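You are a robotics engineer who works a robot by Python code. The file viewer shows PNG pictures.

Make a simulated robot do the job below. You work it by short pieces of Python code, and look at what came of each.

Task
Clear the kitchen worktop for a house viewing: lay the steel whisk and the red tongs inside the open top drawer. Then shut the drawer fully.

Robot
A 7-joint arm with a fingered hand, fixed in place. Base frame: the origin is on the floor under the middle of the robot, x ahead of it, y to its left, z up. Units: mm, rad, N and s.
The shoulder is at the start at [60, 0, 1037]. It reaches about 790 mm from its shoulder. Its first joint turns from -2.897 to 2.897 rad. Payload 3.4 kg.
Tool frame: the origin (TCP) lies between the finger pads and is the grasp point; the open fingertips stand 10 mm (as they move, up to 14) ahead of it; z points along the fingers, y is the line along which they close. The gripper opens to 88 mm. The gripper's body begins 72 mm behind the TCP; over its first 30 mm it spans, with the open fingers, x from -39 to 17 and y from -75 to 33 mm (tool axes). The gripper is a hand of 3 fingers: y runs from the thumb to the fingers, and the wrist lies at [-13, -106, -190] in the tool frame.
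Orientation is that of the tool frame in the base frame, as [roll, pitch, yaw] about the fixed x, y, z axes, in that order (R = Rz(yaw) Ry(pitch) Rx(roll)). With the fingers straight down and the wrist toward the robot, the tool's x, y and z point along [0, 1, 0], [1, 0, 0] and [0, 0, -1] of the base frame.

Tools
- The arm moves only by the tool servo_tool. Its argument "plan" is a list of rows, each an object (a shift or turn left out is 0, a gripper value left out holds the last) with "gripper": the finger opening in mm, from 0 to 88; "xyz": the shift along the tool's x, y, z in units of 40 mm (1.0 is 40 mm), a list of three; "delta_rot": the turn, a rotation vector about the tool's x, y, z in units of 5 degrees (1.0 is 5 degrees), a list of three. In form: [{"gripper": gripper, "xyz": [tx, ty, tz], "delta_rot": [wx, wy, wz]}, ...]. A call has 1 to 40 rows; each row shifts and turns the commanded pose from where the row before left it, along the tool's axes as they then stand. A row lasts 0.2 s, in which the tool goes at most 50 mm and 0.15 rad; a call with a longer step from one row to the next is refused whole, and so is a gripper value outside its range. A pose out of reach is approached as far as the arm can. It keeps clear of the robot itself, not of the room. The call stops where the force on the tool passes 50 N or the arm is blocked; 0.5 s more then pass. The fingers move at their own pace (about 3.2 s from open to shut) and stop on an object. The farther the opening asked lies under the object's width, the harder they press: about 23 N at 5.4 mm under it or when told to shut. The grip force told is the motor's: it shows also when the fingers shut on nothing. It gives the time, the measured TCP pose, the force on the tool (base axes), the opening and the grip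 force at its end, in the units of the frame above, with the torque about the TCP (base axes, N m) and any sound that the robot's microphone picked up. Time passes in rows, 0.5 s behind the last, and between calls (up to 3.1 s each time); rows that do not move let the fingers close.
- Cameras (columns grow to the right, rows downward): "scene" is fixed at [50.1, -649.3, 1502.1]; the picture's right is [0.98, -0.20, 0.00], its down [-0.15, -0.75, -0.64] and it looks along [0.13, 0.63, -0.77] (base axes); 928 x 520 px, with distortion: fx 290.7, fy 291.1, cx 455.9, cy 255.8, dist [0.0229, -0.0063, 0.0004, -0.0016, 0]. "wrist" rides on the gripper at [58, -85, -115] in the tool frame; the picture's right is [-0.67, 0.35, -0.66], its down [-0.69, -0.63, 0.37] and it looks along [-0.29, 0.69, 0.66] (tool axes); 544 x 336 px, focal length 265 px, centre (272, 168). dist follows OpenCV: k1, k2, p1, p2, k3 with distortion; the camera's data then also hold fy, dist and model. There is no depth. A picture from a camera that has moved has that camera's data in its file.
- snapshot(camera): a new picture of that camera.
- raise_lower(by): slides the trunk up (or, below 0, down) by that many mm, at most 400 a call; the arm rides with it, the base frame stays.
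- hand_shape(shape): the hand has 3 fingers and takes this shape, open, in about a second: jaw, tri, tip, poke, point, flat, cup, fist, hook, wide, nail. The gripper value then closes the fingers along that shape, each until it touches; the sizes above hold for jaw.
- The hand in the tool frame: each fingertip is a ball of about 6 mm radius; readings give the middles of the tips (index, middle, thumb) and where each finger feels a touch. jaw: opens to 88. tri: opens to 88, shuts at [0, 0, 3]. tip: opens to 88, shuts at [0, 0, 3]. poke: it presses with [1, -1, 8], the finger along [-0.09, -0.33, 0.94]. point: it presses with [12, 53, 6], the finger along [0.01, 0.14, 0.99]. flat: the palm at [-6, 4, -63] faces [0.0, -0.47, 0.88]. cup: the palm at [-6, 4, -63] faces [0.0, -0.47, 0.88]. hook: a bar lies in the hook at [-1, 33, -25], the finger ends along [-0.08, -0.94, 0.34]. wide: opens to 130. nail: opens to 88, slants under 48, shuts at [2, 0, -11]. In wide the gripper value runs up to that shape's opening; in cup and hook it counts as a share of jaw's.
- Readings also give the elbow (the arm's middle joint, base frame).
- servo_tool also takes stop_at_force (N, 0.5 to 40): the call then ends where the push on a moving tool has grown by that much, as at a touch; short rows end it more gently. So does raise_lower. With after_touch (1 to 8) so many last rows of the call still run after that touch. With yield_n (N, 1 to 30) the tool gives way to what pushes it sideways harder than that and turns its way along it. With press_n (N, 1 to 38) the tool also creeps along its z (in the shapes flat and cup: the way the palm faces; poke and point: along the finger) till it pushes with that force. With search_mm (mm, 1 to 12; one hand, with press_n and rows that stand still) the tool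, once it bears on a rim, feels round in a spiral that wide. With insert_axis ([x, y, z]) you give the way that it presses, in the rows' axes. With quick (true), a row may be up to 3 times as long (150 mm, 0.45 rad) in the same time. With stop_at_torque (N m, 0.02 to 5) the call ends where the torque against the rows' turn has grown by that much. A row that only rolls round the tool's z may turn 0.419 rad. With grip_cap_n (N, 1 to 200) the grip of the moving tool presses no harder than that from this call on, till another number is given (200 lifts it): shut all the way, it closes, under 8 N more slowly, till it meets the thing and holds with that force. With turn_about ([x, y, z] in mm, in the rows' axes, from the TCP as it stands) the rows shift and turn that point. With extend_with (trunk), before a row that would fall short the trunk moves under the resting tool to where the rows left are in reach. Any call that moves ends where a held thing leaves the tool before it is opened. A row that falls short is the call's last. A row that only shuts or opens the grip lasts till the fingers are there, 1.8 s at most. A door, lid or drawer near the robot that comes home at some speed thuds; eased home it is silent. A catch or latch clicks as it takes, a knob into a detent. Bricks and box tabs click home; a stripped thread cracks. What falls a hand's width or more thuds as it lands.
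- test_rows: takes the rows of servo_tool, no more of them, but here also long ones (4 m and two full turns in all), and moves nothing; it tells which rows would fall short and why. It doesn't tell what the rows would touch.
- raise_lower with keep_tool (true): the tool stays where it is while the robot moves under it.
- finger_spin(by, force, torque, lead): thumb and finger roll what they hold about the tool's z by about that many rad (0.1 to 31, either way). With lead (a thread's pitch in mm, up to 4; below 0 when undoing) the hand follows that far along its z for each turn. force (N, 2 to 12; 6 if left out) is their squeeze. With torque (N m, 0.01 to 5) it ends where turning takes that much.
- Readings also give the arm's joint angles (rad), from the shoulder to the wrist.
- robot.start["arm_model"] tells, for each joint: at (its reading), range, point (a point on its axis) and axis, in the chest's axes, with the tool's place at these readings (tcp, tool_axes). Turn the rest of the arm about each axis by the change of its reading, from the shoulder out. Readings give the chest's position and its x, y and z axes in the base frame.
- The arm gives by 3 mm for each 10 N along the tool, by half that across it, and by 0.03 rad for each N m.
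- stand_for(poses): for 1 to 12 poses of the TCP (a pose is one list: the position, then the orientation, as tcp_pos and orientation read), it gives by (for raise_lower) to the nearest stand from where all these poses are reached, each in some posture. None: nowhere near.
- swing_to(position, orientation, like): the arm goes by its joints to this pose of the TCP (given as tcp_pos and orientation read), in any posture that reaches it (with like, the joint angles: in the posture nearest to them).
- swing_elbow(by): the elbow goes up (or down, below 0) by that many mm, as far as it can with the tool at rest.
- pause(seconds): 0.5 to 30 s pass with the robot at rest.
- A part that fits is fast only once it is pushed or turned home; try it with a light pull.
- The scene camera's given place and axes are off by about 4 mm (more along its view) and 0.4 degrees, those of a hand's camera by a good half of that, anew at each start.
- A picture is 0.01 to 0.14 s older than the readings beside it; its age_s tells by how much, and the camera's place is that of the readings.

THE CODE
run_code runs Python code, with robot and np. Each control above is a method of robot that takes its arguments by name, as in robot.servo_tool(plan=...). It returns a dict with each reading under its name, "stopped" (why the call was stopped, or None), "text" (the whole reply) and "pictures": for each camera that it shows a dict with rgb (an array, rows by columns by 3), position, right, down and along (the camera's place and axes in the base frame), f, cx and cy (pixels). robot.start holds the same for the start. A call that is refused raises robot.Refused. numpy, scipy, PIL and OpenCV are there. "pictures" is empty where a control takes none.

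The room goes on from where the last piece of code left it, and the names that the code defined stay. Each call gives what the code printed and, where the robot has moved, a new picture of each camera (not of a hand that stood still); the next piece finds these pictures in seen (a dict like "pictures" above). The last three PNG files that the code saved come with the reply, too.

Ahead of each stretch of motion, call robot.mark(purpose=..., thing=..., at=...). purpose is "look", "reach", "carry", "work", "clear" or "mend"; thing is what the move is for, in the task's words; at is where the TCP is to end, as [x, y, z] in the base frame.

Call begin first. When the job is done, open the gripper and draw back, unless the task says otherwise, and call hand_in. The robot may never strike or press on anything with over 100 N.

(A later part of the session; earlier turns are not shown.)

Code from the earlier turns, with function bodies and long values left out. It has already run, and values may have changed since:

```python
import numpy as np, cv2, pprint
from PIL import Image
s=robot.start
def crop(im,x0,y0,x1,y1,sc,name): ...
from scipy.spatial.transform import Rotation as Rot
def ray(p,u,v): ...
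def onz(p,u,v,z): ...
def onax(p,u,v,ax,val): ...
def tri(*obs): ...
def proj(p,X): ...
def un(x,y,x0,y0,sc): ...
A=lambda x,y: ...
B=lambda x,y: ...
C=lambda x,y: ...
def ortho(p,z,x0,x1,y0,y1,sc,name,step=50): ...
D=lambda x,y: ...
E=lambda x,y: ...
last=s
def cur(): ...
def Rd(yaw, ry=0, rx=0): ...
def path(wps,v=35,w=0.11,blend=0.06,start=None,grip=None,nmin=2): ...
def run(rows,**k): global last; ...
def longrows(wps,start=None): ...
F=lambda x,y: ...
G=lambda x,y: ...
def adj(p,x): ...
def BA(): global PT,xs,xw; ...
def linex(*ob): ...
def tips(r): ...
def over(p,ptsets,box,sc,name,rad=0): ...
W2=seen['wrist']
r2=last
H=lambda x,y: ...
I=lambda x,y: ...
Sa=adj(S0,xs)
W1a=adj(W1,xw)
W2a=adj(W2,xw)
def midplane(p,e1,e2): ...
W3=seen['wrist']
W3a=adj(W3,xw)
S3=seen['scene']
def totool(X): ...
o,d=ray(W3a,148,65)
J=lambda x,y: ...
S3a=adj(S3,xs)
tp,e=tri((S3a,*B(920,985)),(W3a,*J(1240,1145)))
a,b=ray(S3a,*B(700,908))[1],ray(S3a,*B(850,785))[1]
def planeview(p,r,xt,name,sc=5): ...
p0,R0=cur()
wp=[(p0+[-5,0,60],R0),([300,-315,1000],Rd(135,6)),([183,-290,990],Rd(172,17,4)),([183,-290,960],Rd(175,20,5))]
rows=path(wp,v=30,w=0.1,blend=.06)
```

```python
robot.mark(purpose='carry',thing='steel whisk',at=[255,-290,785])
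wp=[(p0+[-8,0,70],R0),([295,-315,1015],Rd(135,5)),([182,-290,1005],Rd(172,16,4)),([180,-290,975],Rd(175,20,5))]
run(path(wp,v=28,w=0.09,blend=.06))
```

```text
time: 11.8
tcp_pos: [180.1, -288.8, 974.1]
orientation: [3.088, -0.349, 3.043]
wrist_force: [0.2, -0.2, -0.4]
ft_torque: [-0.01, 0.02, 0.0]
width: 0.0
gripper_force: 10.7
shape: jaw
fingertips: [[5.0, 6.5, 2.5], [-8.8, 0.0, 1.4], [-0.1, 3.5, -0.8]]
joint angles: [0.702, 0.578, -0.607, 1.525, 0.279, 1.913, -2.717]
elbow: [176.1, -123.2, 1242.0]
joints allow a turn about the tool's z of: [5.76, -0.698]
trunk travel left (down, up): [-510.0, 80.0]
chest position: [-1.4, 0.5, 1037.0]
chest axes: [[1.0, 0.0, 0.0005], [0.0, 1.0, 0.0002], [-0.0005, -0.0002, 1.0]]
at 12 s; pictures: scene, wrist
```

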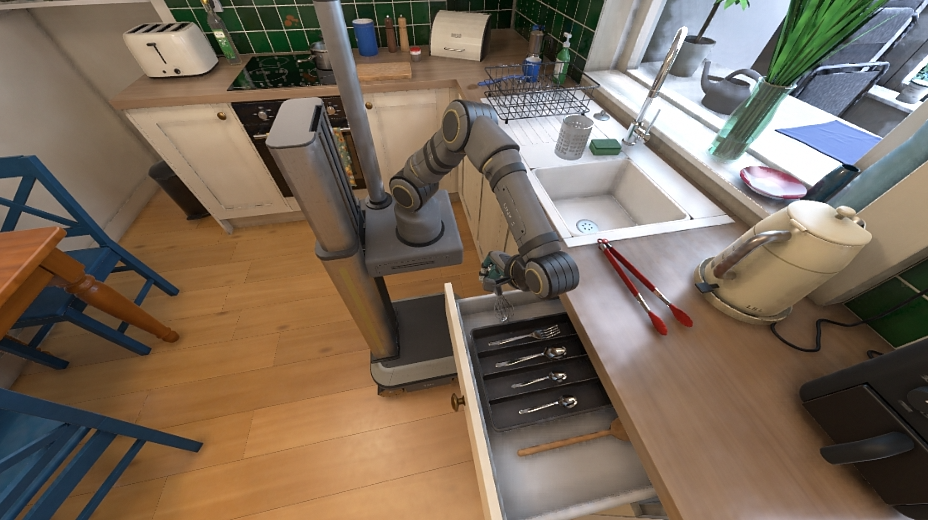

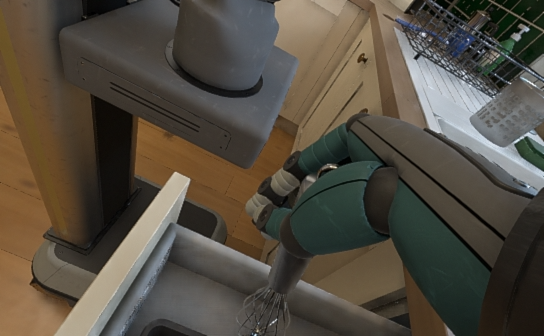

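```python
W4=seen['wrist'];S4=seen['scene'];r4=last
a=robot.snapshot(camera='wrist');b=robot.snapshot(camera='scene')
print(a['text'])
W5=a['pictures']['wrist'];S5=b['pictures']['scene']
crop(W4['rgb'],200,110,440,336,5,'a.png')
crop(W5['rgb'],200,110,440,336,5,'b.png')
crop(np.hstack([S4['rgb'][235:345,460:550],S5['rgb'][235:345,460:550]]),0,0,180,110,8,'c.png')
```

```text
taken
at 12 s; pictures: a.png, b.png, c.png
```

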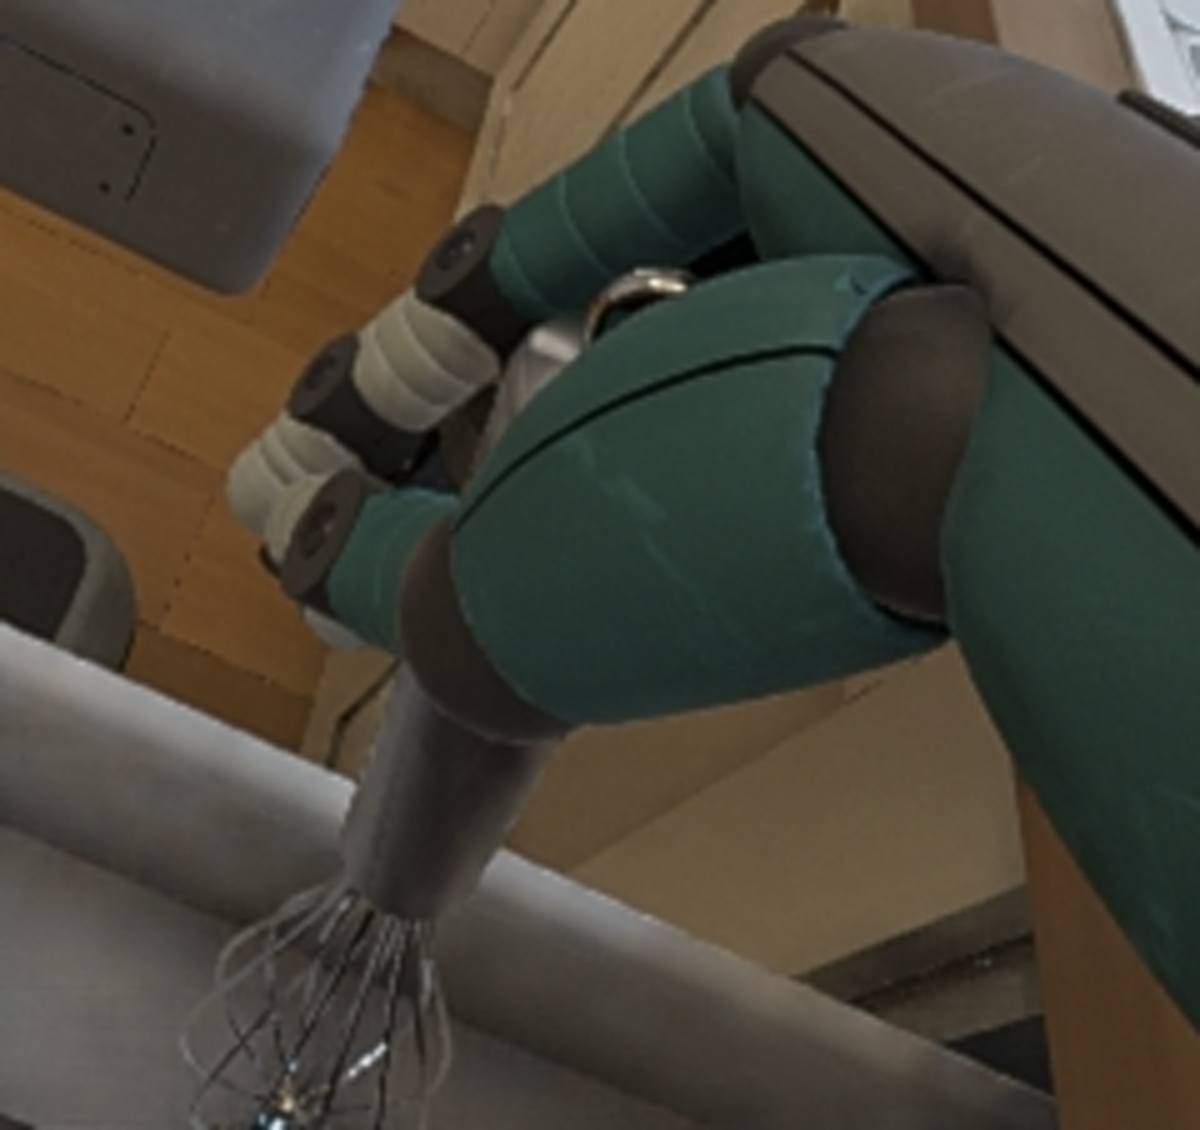

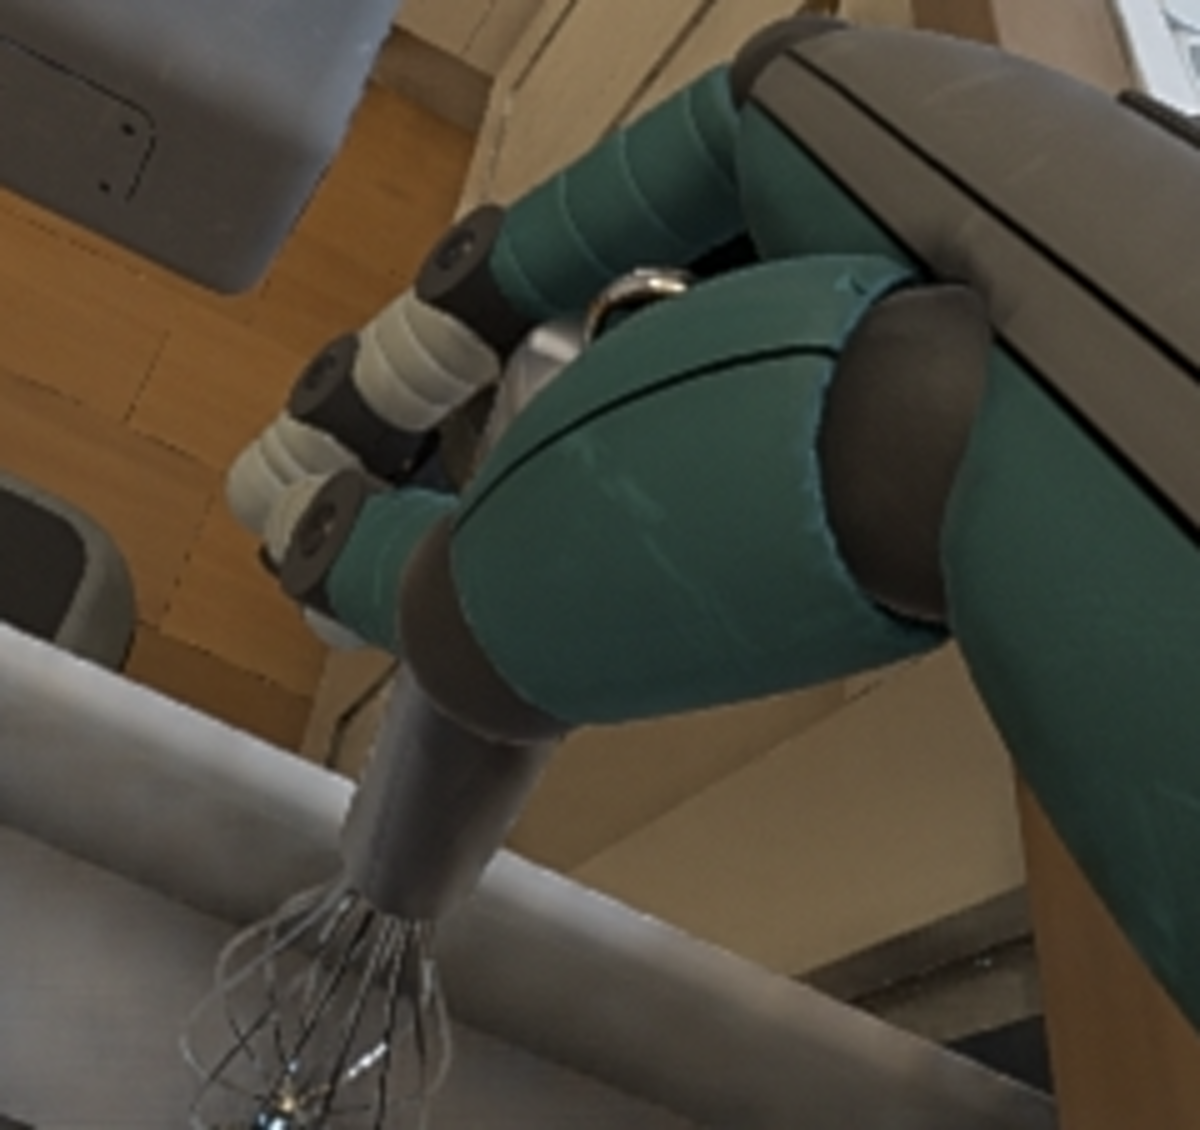

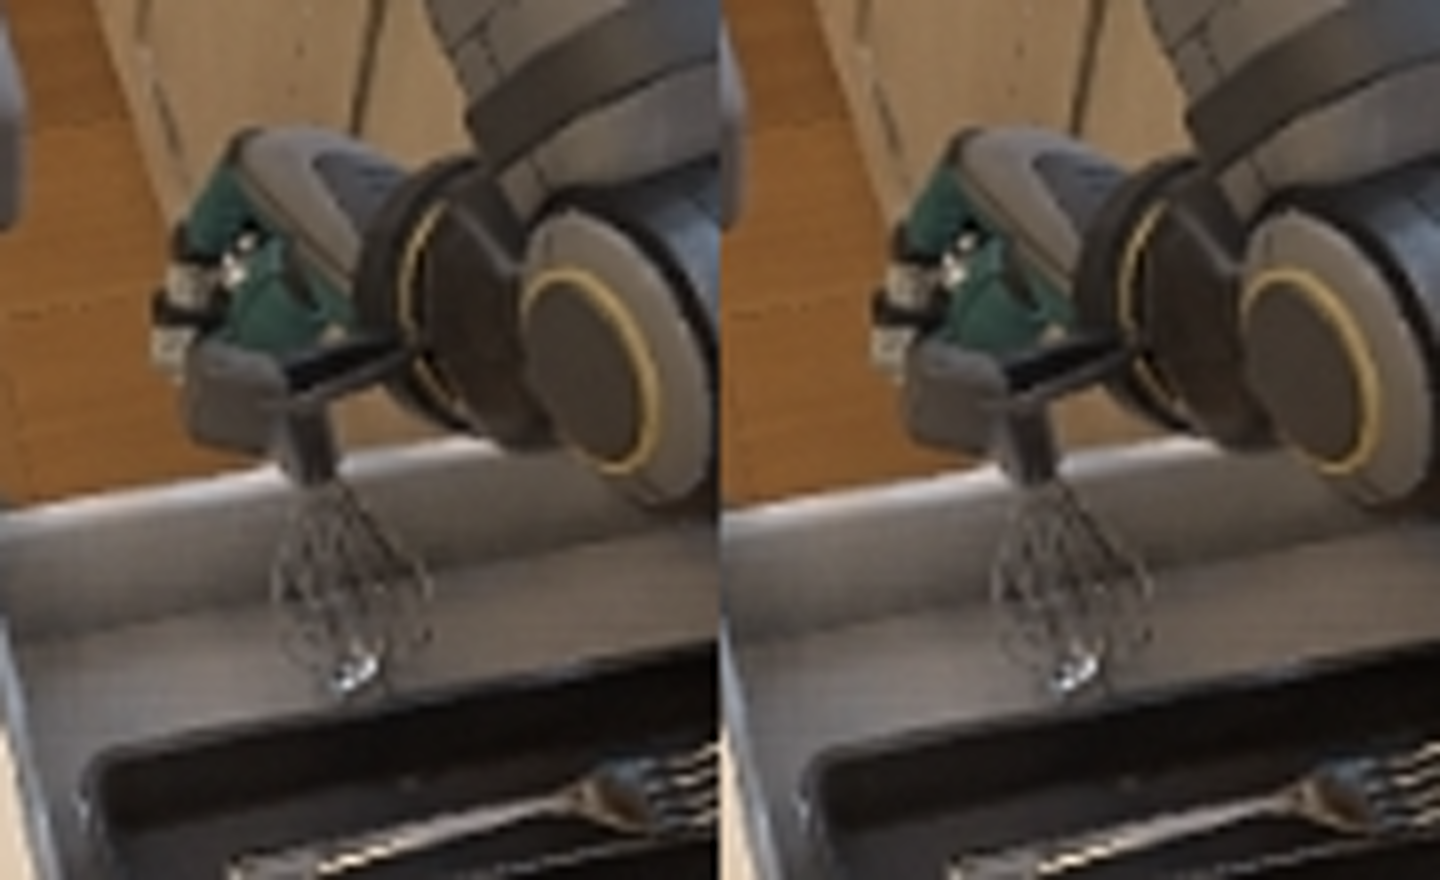

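```python
K=lambda x,y:un(x,y,200,110,5);L=lambda x,y:un(x,y,460,235,8)
W4a=adj(W4,xw)
for n,a,b in [('tip',L(357,672),K(280,1108)),('junc',L(312,475),K(395,895)),('loop',L(245,242),K(650,285)),('shoulder',L(232,265),K(550,345))]:
    X,e=tri((Sa,*a),(W4a,*b));print(n,X,e,totool(X))
print('tip on floor',onz(Sa,*L(357,672),752),onz(W4a,*K(280,1108),752))
crop(W4['rgb'],30,150,300,336,5,'a.png')
crop(W4['rgb'],320,240,460,336,8,'b.png')
print(cur()[1].as_matrix())
```

```text
tip [ 257.8 -287.1  762. ] [2.7, 2.7] [-145.033    0.063  173.182]
junc [ 216.5 -301.4  923. ] [1.2, 1.2] [-52.679 -10.829  34.678]
loop [ 187.2 -295.2 1031.3] [0.6, 0.6] [ 12.328  -2.642 -56.606]
shoulder [ 185.9 -291.2 1017. ] [0.3, 0.3] [  9.024   0.455 -42.405]
tip on floor [ 257.904 -283.131  752.   ] [ 263.813 -283.781  752.   ]
[[-0.935  0.117 -0.335]
 [ 0.092  0.992  0.087]
 [ 0.342  0.05  -0.938]]
at 12 s; pictures: a.png, b.png
```

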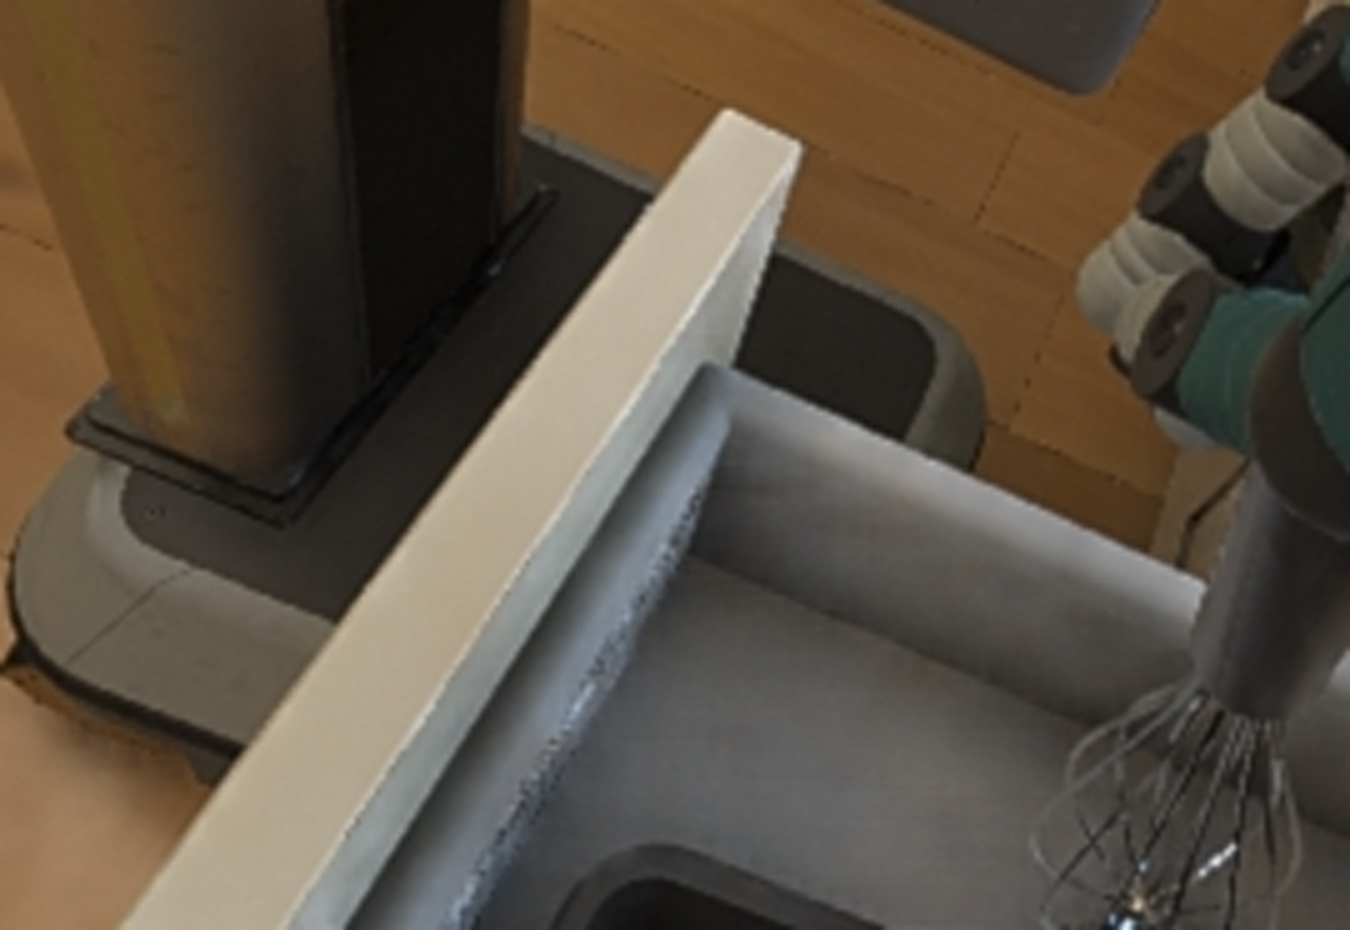

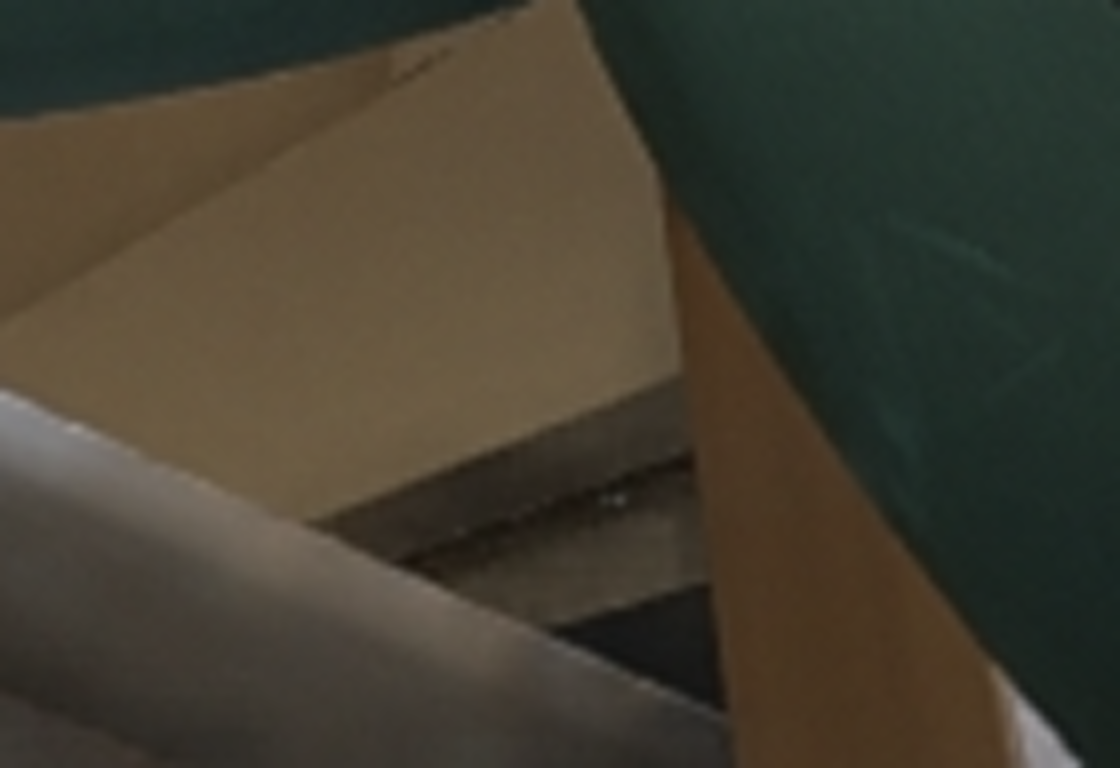

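```python
M=lambda x,y:un(x,y,30,150,5)
print('front corners',tri((Sa,*D(116,106)),(W4a,*M(728,108))),tri((Sa,*D(168,99)),(W4a,*M(803,145))))
print('floor corner',tri((Sa,*D(258,368)),(W4a,*M(680,555))),onz(W4a,*M(680,555),750),onz(W4a,*M(1080,725),750))
print('wall',onz(W4a,*M(735,368),825),onz(W4a,*M(1200,578),825),onz(W4a,*M(730,415),825))
print('tray',onz(W4a,*M(850,912),800),onz(W4a,*M(530,915),800))
Cc=np.array([-7,1,-25.])
def ringpose(x,z,ry,y=-288,rx=5,yaw=176):
    R=Rd(yaw,ry,rx);return (np.array([x,y,z])-R.apply(Cc),R)
print(cur()[0]+cur()[1].apply(Cc))
wp1=[ringpose(147,966,20,-289),ringpose(137,932,20)]
rows=path(wp1,v=8,blend=.1);print(len(rows),robot.test_rows(plan=rows)['text'])
print(robot.test_rows(plan=longrows(wp1+[ringpose(190,895,0),ringpose(250,850,-17),ringpose(265,805,-15)]))['text'])
```

```text
front corners (array([ 100.7, -200. ,  855.9]), [0.1, 0.1]) (array([ 118.3, -201.4,  857.2]), [0.0, 0.0])
floor corner (array([ 135.2, -264. ,  782.9]), [3.1, 3.1]) [ 130.986 -249.246  750.   ] [ 239.735 -249.077  750.   ]
wall [ 126.873 -237.46   825.   ] [ 237.766 -237.754  825.   ] [ 130.921 -247.345  825.   ]
tray [ 194.867 -315.161  800.   ] [ 142.459 -333.002  800.   ]
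[ 195.126 -290.629  995.216]
14 every row is in reach
fingertips at the last pose, as now bent (base frame): [[117.0, -279.0, 910.0], [130.0, -286.0, 906.0], [122.0, -283.0, 912.0]]
every row is in reach
fingertips at the last pose, as now bent (base frame): [[261.0, -279.0, 775.0], [274.0, -286.0, 779.0], [264.0, -283.0, 780.0]]
at 12 s; pictures: scene, wrist
```

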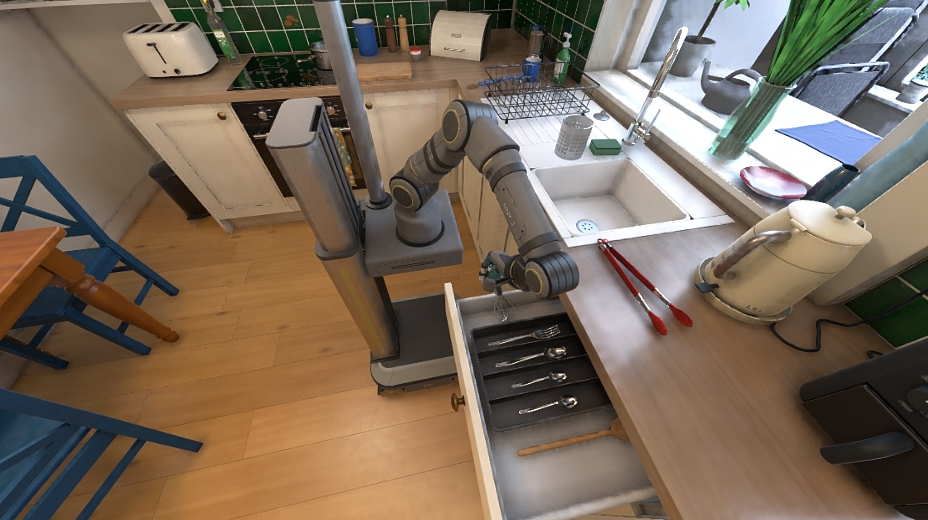

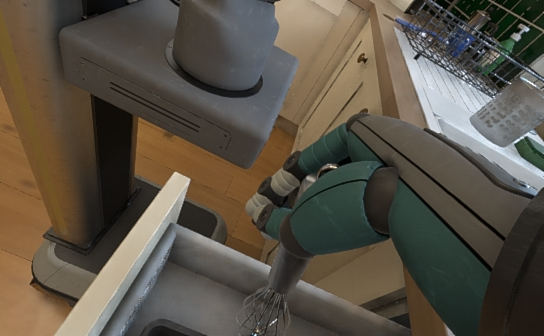

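```python
robot.mark(purpose='mend',thing='steel whisk',at=wp1[-1][0].round().tolist())
run(path(wp1,v=5,blend=.1),stop_at_force=4)
```

```text
time: 16.4
tcp_pos: [120.7, -285.6, 910.4]
orientation: [3.077, -0.355, 3.071]
wrist_force: [0.7, -0.3, -0.9]
ft_torque: [-0.03, -0.01, -0.02]
width: 0.0
gripper_force: 10.3
shape: jaw
fingertips: [[5.0, 6.5, 2.5], [-8.8, 0.0, 1.4], [-0.1, 3.5, -0.8]]
touch: [-, -, [-1.3, -1.9, -22.2]]
joint angles: [0.831, 0.607, -0.55, 1.695, 0.19, 1.707, -2.843]
elbow: [163.9, -138.5, 1233.9]
joints allow a turn about the tool's z of: [2.443, -1.047]
trunk travel left (down, up): [-510.0, 80.0]
chest position: [-0.0, -0.9, 1035.8]
chest axes: [[1.0, 0.0, 0.0006], [0.0, 1.0, 0.0002], [-0.0006, -0.0002, 1.0]]
at 16 s; pictures: scene, wrist
```

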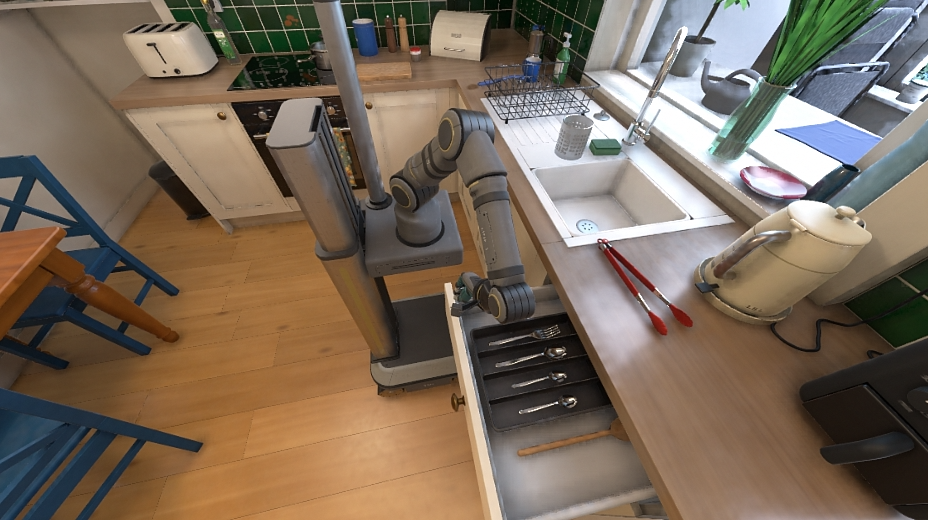

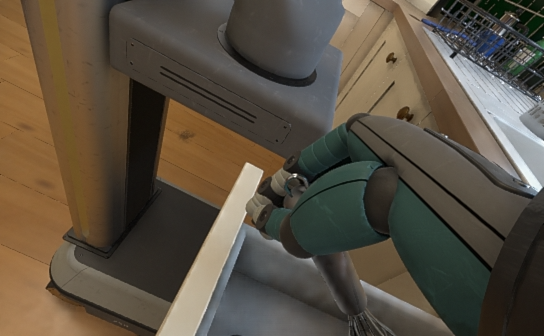

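```python
W6=seen['wrist'];S6=seen['scene'];r6=last;W6a=adj(W6,xw)
crop(W6['rgb'],200,110,440,336,5,'a.png')
crop(S6['rgb'],440,255,560,345,10,'b.png')
crop(W6['rgb'],240,150,330,250,11,'c.png')
```

```text
at 16 s; pictures: a.png, b.png, c.png
```

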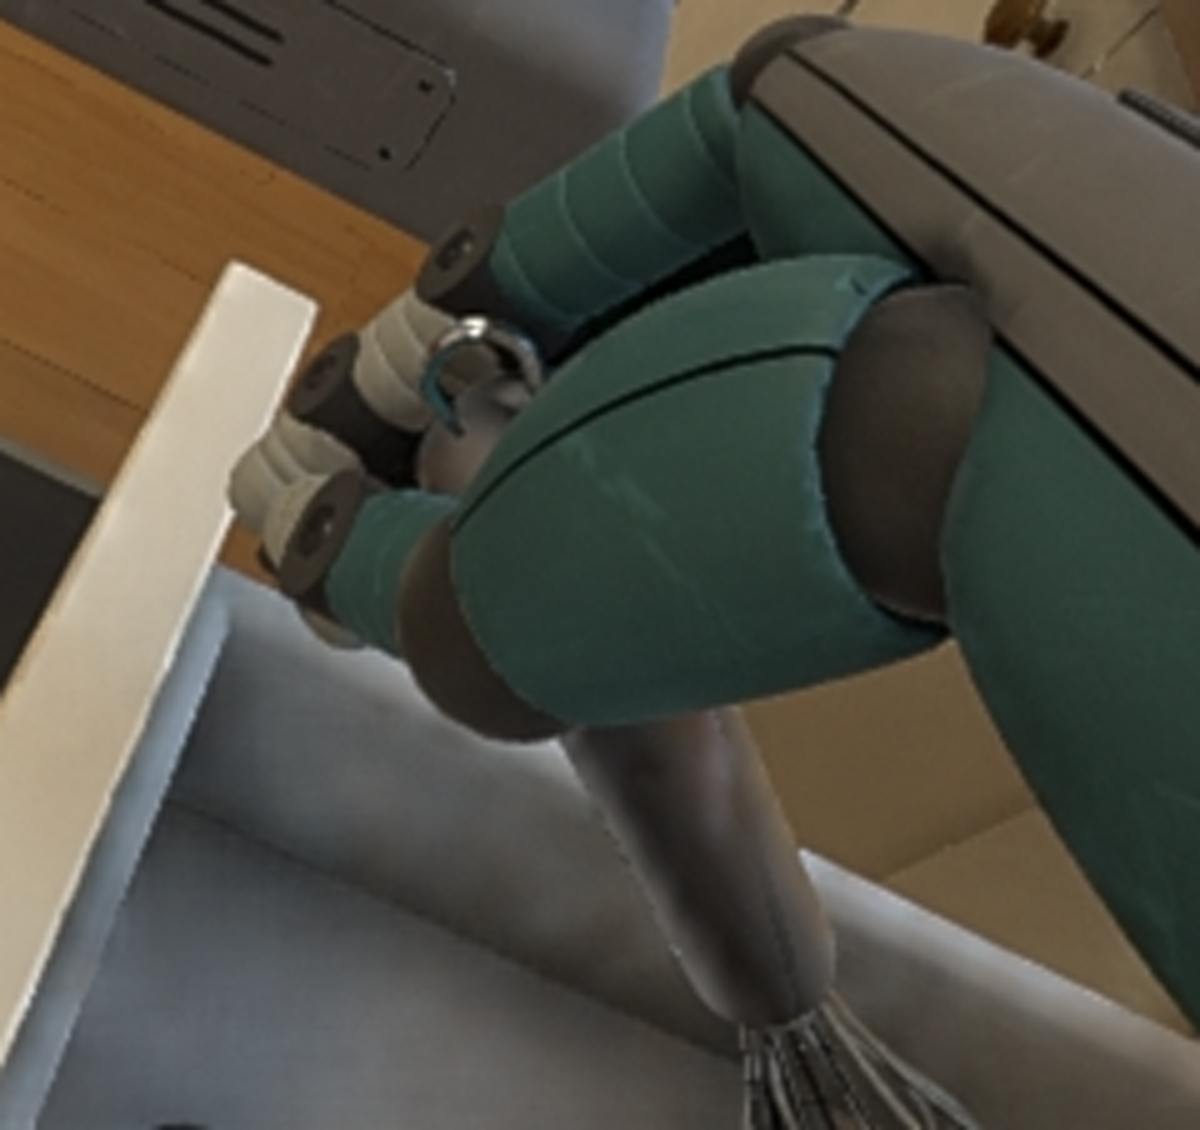

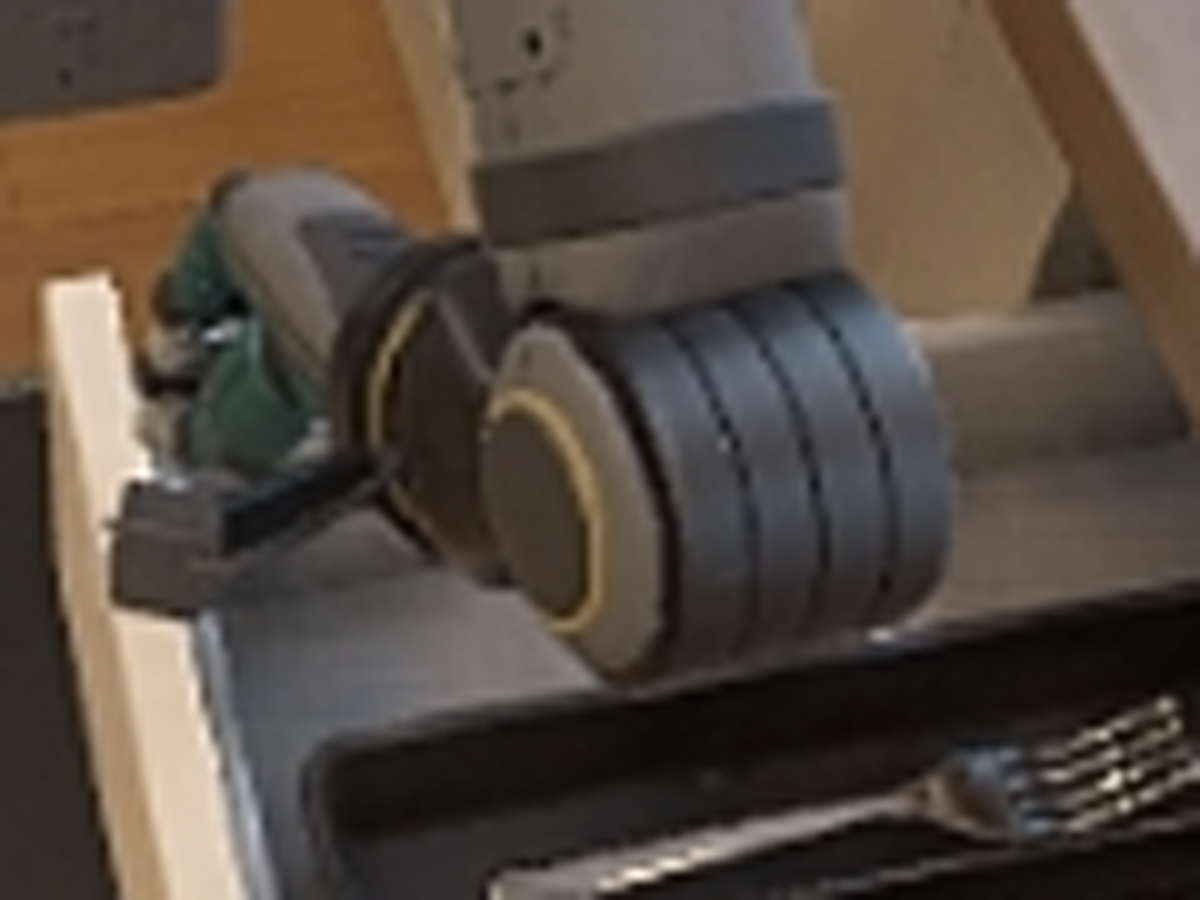

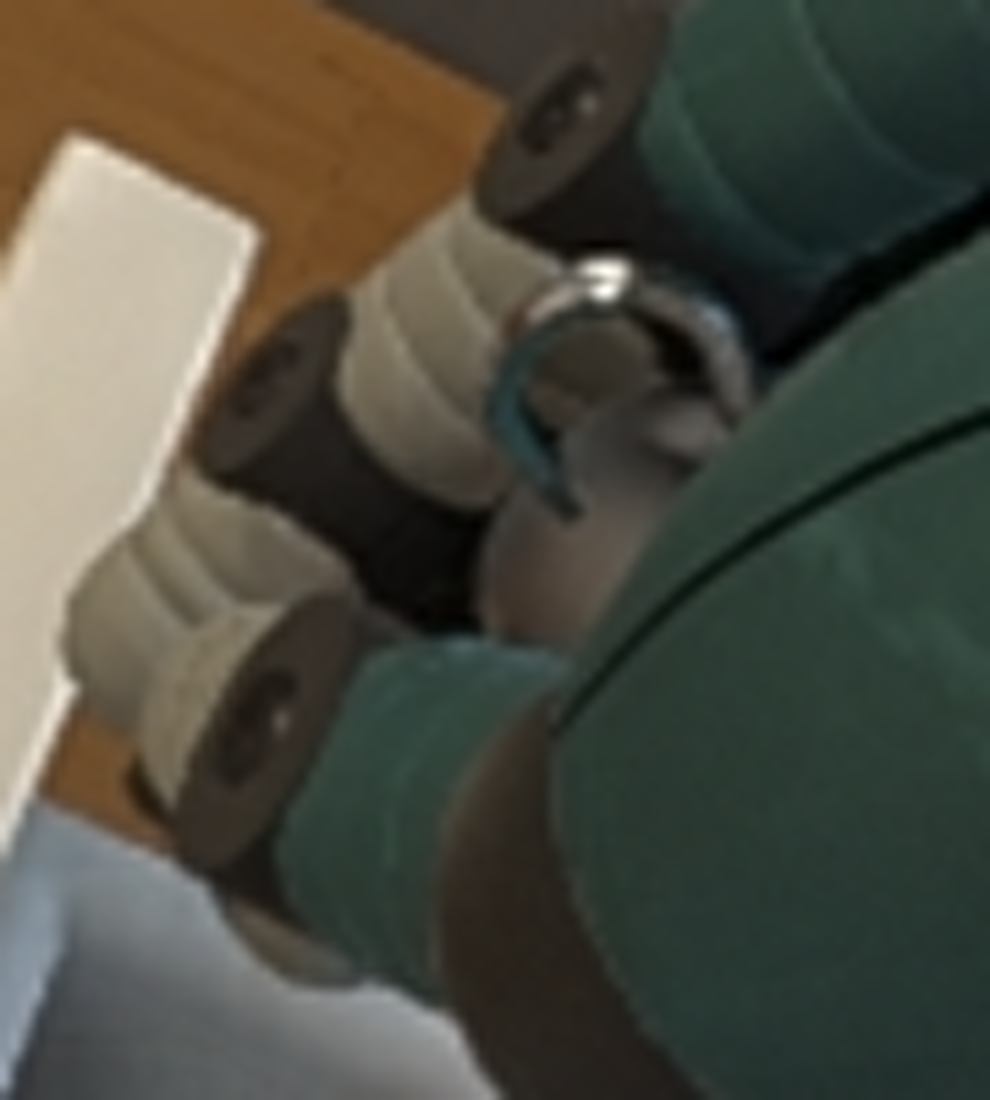

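```python
N_=lambda x,y:un(x,y,440,255,10)
X,e=tri((Sa,*N_(215,335)),(W6a,*K(475,328)));print('loop',X,e,totool(X))
for y in (-278,-284,-290):
    print(y,'junc',onax(W6a,*K(770,1005),1,y),'tip',onax(Sa,*N_(878,636),1,y),'end',onax(W6a,*K(505,450),1,y),totool(onax(W6a,*K(505,450),1,y)))
print(cur()[0]+cur()[1].apply(Cc))
```

```text
loop [ 126.4 -284.4  947.7] [2.1, 2.1] [  7.713   3.979 -36.741]
-278 junc [ 234.589 -278.     840.748] tip [ 336.463 -278.     716.758] end [ 137.023 -278.     928.698] [ -8.404  10.175 -22.02 ]
-284 junc [ 226.31  -284.     852.437] tip [ 331.717 -284.     729.532] end [ 134.723 -284.     934.998] [ -4.46    4.38  -27.662]
-290 junc [ 218.031 -290.     864.126] tip [ 326.971 -290.     742.306] end [ 132.422 -290.     941.297] [ -0.515  -1.416 -33.304]
[ 135.876 -287.29   931.42 ]
at 16 s; pictures: none, as the robot has not moved
```

```python
wp2=[ringpose(152,917,16,-287),ringpose(176,890,4,-286)]
robot.mark(purpose='mend',thing='steel whisk',at=wp2[-1][0].round().tolist())
run(path(wp2,v=5,blend=.1),stop_at_force=4)
```

```text
time: 19.9
tcp_pos: [169.6, -285.0, 866.3]
orientation: [3.057, -0.077, 3.07]
wrist_force: [-0.5, -0.9, -0.9]
ft_torque: [-0.01, 0.01, -0.03]
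width: 0.0
gripper_force: 10.2
shape: jaw
fingertips: [[5.0, 6.5, 2.5], [-8.8, 0.0, 1.4], [-0.1, 3.5, -0.8]]
touch: [-, [-12.5, 14.4, -17.1], -]
joint angles: [0.96, 0.641, -0.386, 1.714, 0.356, 1.576, -2.969]
elbow: [153.7, -156.2, 1226.2]
joints allow a turn about the tool's z of: [2.269, -1.222]
trunk travel left (down, up): [-510.0, 80.0]
chest position: [-0.0, -0.9, 1036.2]
chest axes: [[1.0, 0.0, 0.0006], [0.0, 1.0, 0.0002], [-0.0006, -0.0002, 1.0]]
at 20 s; pictures: scene, wrist
```

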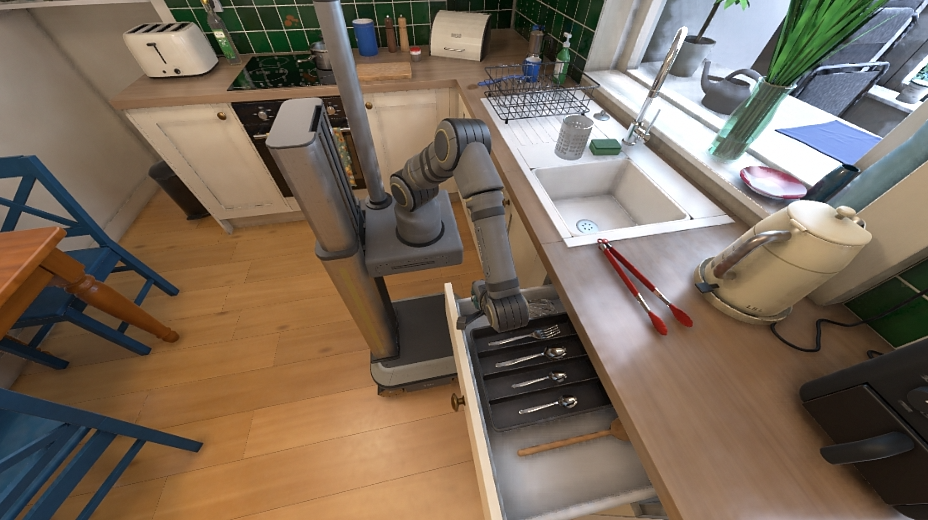

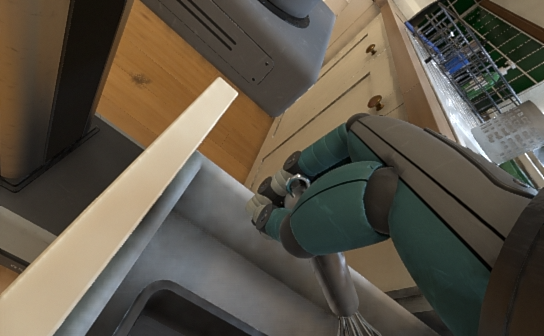

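```python
wp3=[ringpose(206,850,-5,-283),ringpose(224,800,-12,-282)]
rows=path(wp3,v=5,blend=.1);t=robot.test_rows(plan=rows)['text'];print(len(rows),t,wp3[-1][0])
if t.startswith('every'):
    robot.mark(purpose='carry',thing='steel whisk',at=wp3[-1][0].round().tolist())
    run(rows,stop_at_force=4)
```

```text
24 every row is in reach
fingertips at the last pose, as now bent (base frame): [[217.0, -274.0, 771.0], [230.0, -281.0, 774.0], [221.0, -278.0, 775.0]] [ 222.289 -280.328  774.13 ]
time: 25.3
tcp_pos: [220.3, -279.5, 773.8]
orientation: [3.045, 0.205, 3.071]
wrist_force: [-0.6, 0.3, -1.1]
ft_torque: [0.02, -0.03, -0.01]
width: 0.0
gripper_force: 10.6
shape: jaw
fingertips: [[5.0, 6.5, 2.5], [-8.8, 0.0, 1.4], [-0.1, 3.5, -0.8]]
touch: [-, -, [-1.0, -3.3, -21.4]]
joint angles: [1.573, 0.878, 0.38, 1.696, 0.141, 1.25, -2.892]
elbow: [70.7, -217.4, 1181.6]
joints allow a turn about the tool's z of: [2.443, -1.396]
trunk travel left (down, up): [-510.0, 80.0]
chest position: [-0.1, -1.0, 1036.0]
chest axes: [[1.0, 0.0, 0.0007], [0.0, 1.0, 0.0003], [-0.0007, -0.0003, 1.0]]
at 25 s; pictures: scene, wrist
```

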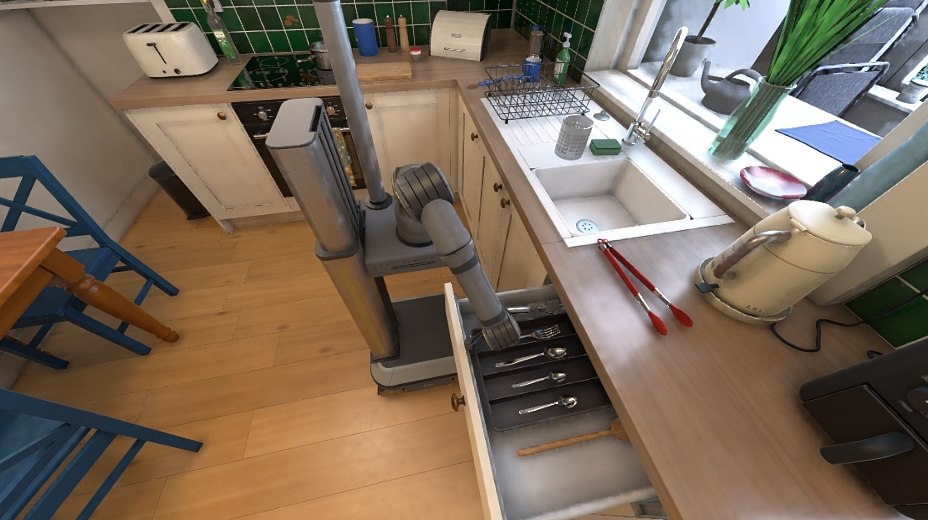

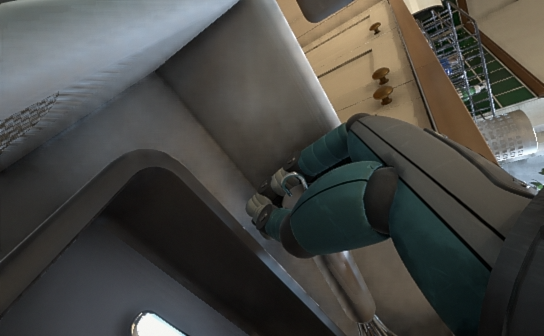

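```python
robot.mark(purpose='clear',thing='steel whisk',at=last['tcp_pos'])
run([{'gripper':23},{},{}])
```

```text
time: 27.4
tcp_pos: [221.8, -288.6, 771.0]
orientation: [3.046, 0.201, 3.061]
wrist_force: [0.5, -19.0, -7.2]
mean force: [0.86, -10.03, -3.91]
ft_torque: [0.26, 0.11, -0.15]
width: 23.7
gripper_force: 0.1
shape: jaw
fingertips: [[5.1, 16.7, 2.9], [-8.8, 16.3, 3.5], [0.8, -17.8, 2.1]]
touch: [-, [-8.6, 45.3, -26.9], -]
joint angles: [1.569, 0.89, 0.377, 1.674, 0.141, 1.253, -2.889]
elbow: [73.6, -221.3, 1173.4]
joints allow a turn about the tool's z of: [2.443, -1.396]
trunk travel left (down, up): [-510.0, 80.0]
chest position: [0.5, -2.2, 1037.0]
chest axes: [[1.0, -0.0001, 0.0004], [0.0001, 1.0, 0.0026], [-0.0004, -0.0026, 1.0]]
at 27 s; pictures: scene, wrist
```

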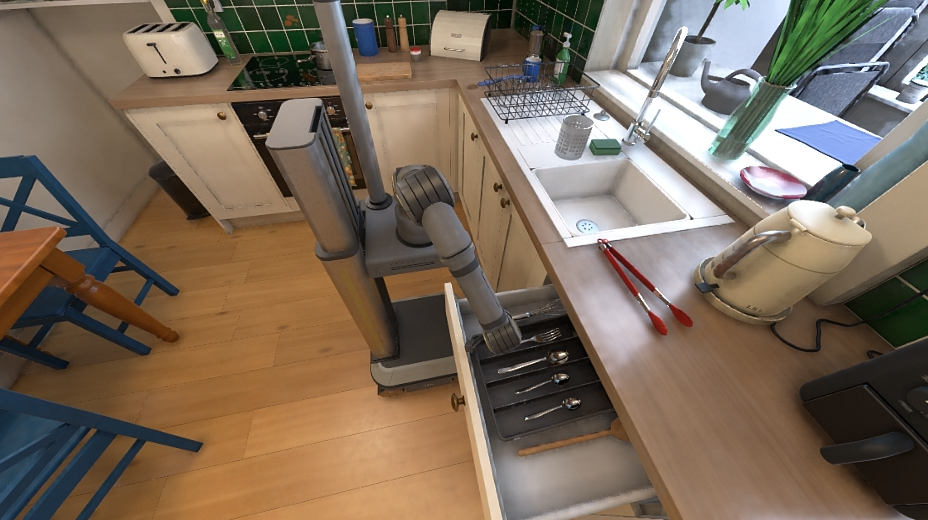

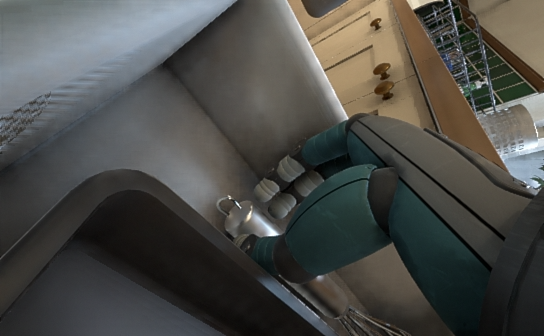

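```python
S7a=adj(seen['scene'],xs)
ortho(S7a,925,480,680,-500,-160,4,'a.png',step=20)
ortho(W1a,925,480,680,-500,-160,4,'b.png',step=20)
ortho(S7a,757,50,520,-800,-200,2,'c.png')
print([onz(Sa,*E(*q),825) for q in [(440,690),(1060,530),(1080,575)]])
print(onz(Sa,*A(900,960),908))
```

```text
[array([ 163.658, -688.676,  825.   ]), array([ 400.316, -690.686,  825.   ]), array([ 399.519, -703.289,  825.   ])]
[ 366.434 -652.923  908.   ]
at 27 s; pictures: a.png, b.png, c.png
```

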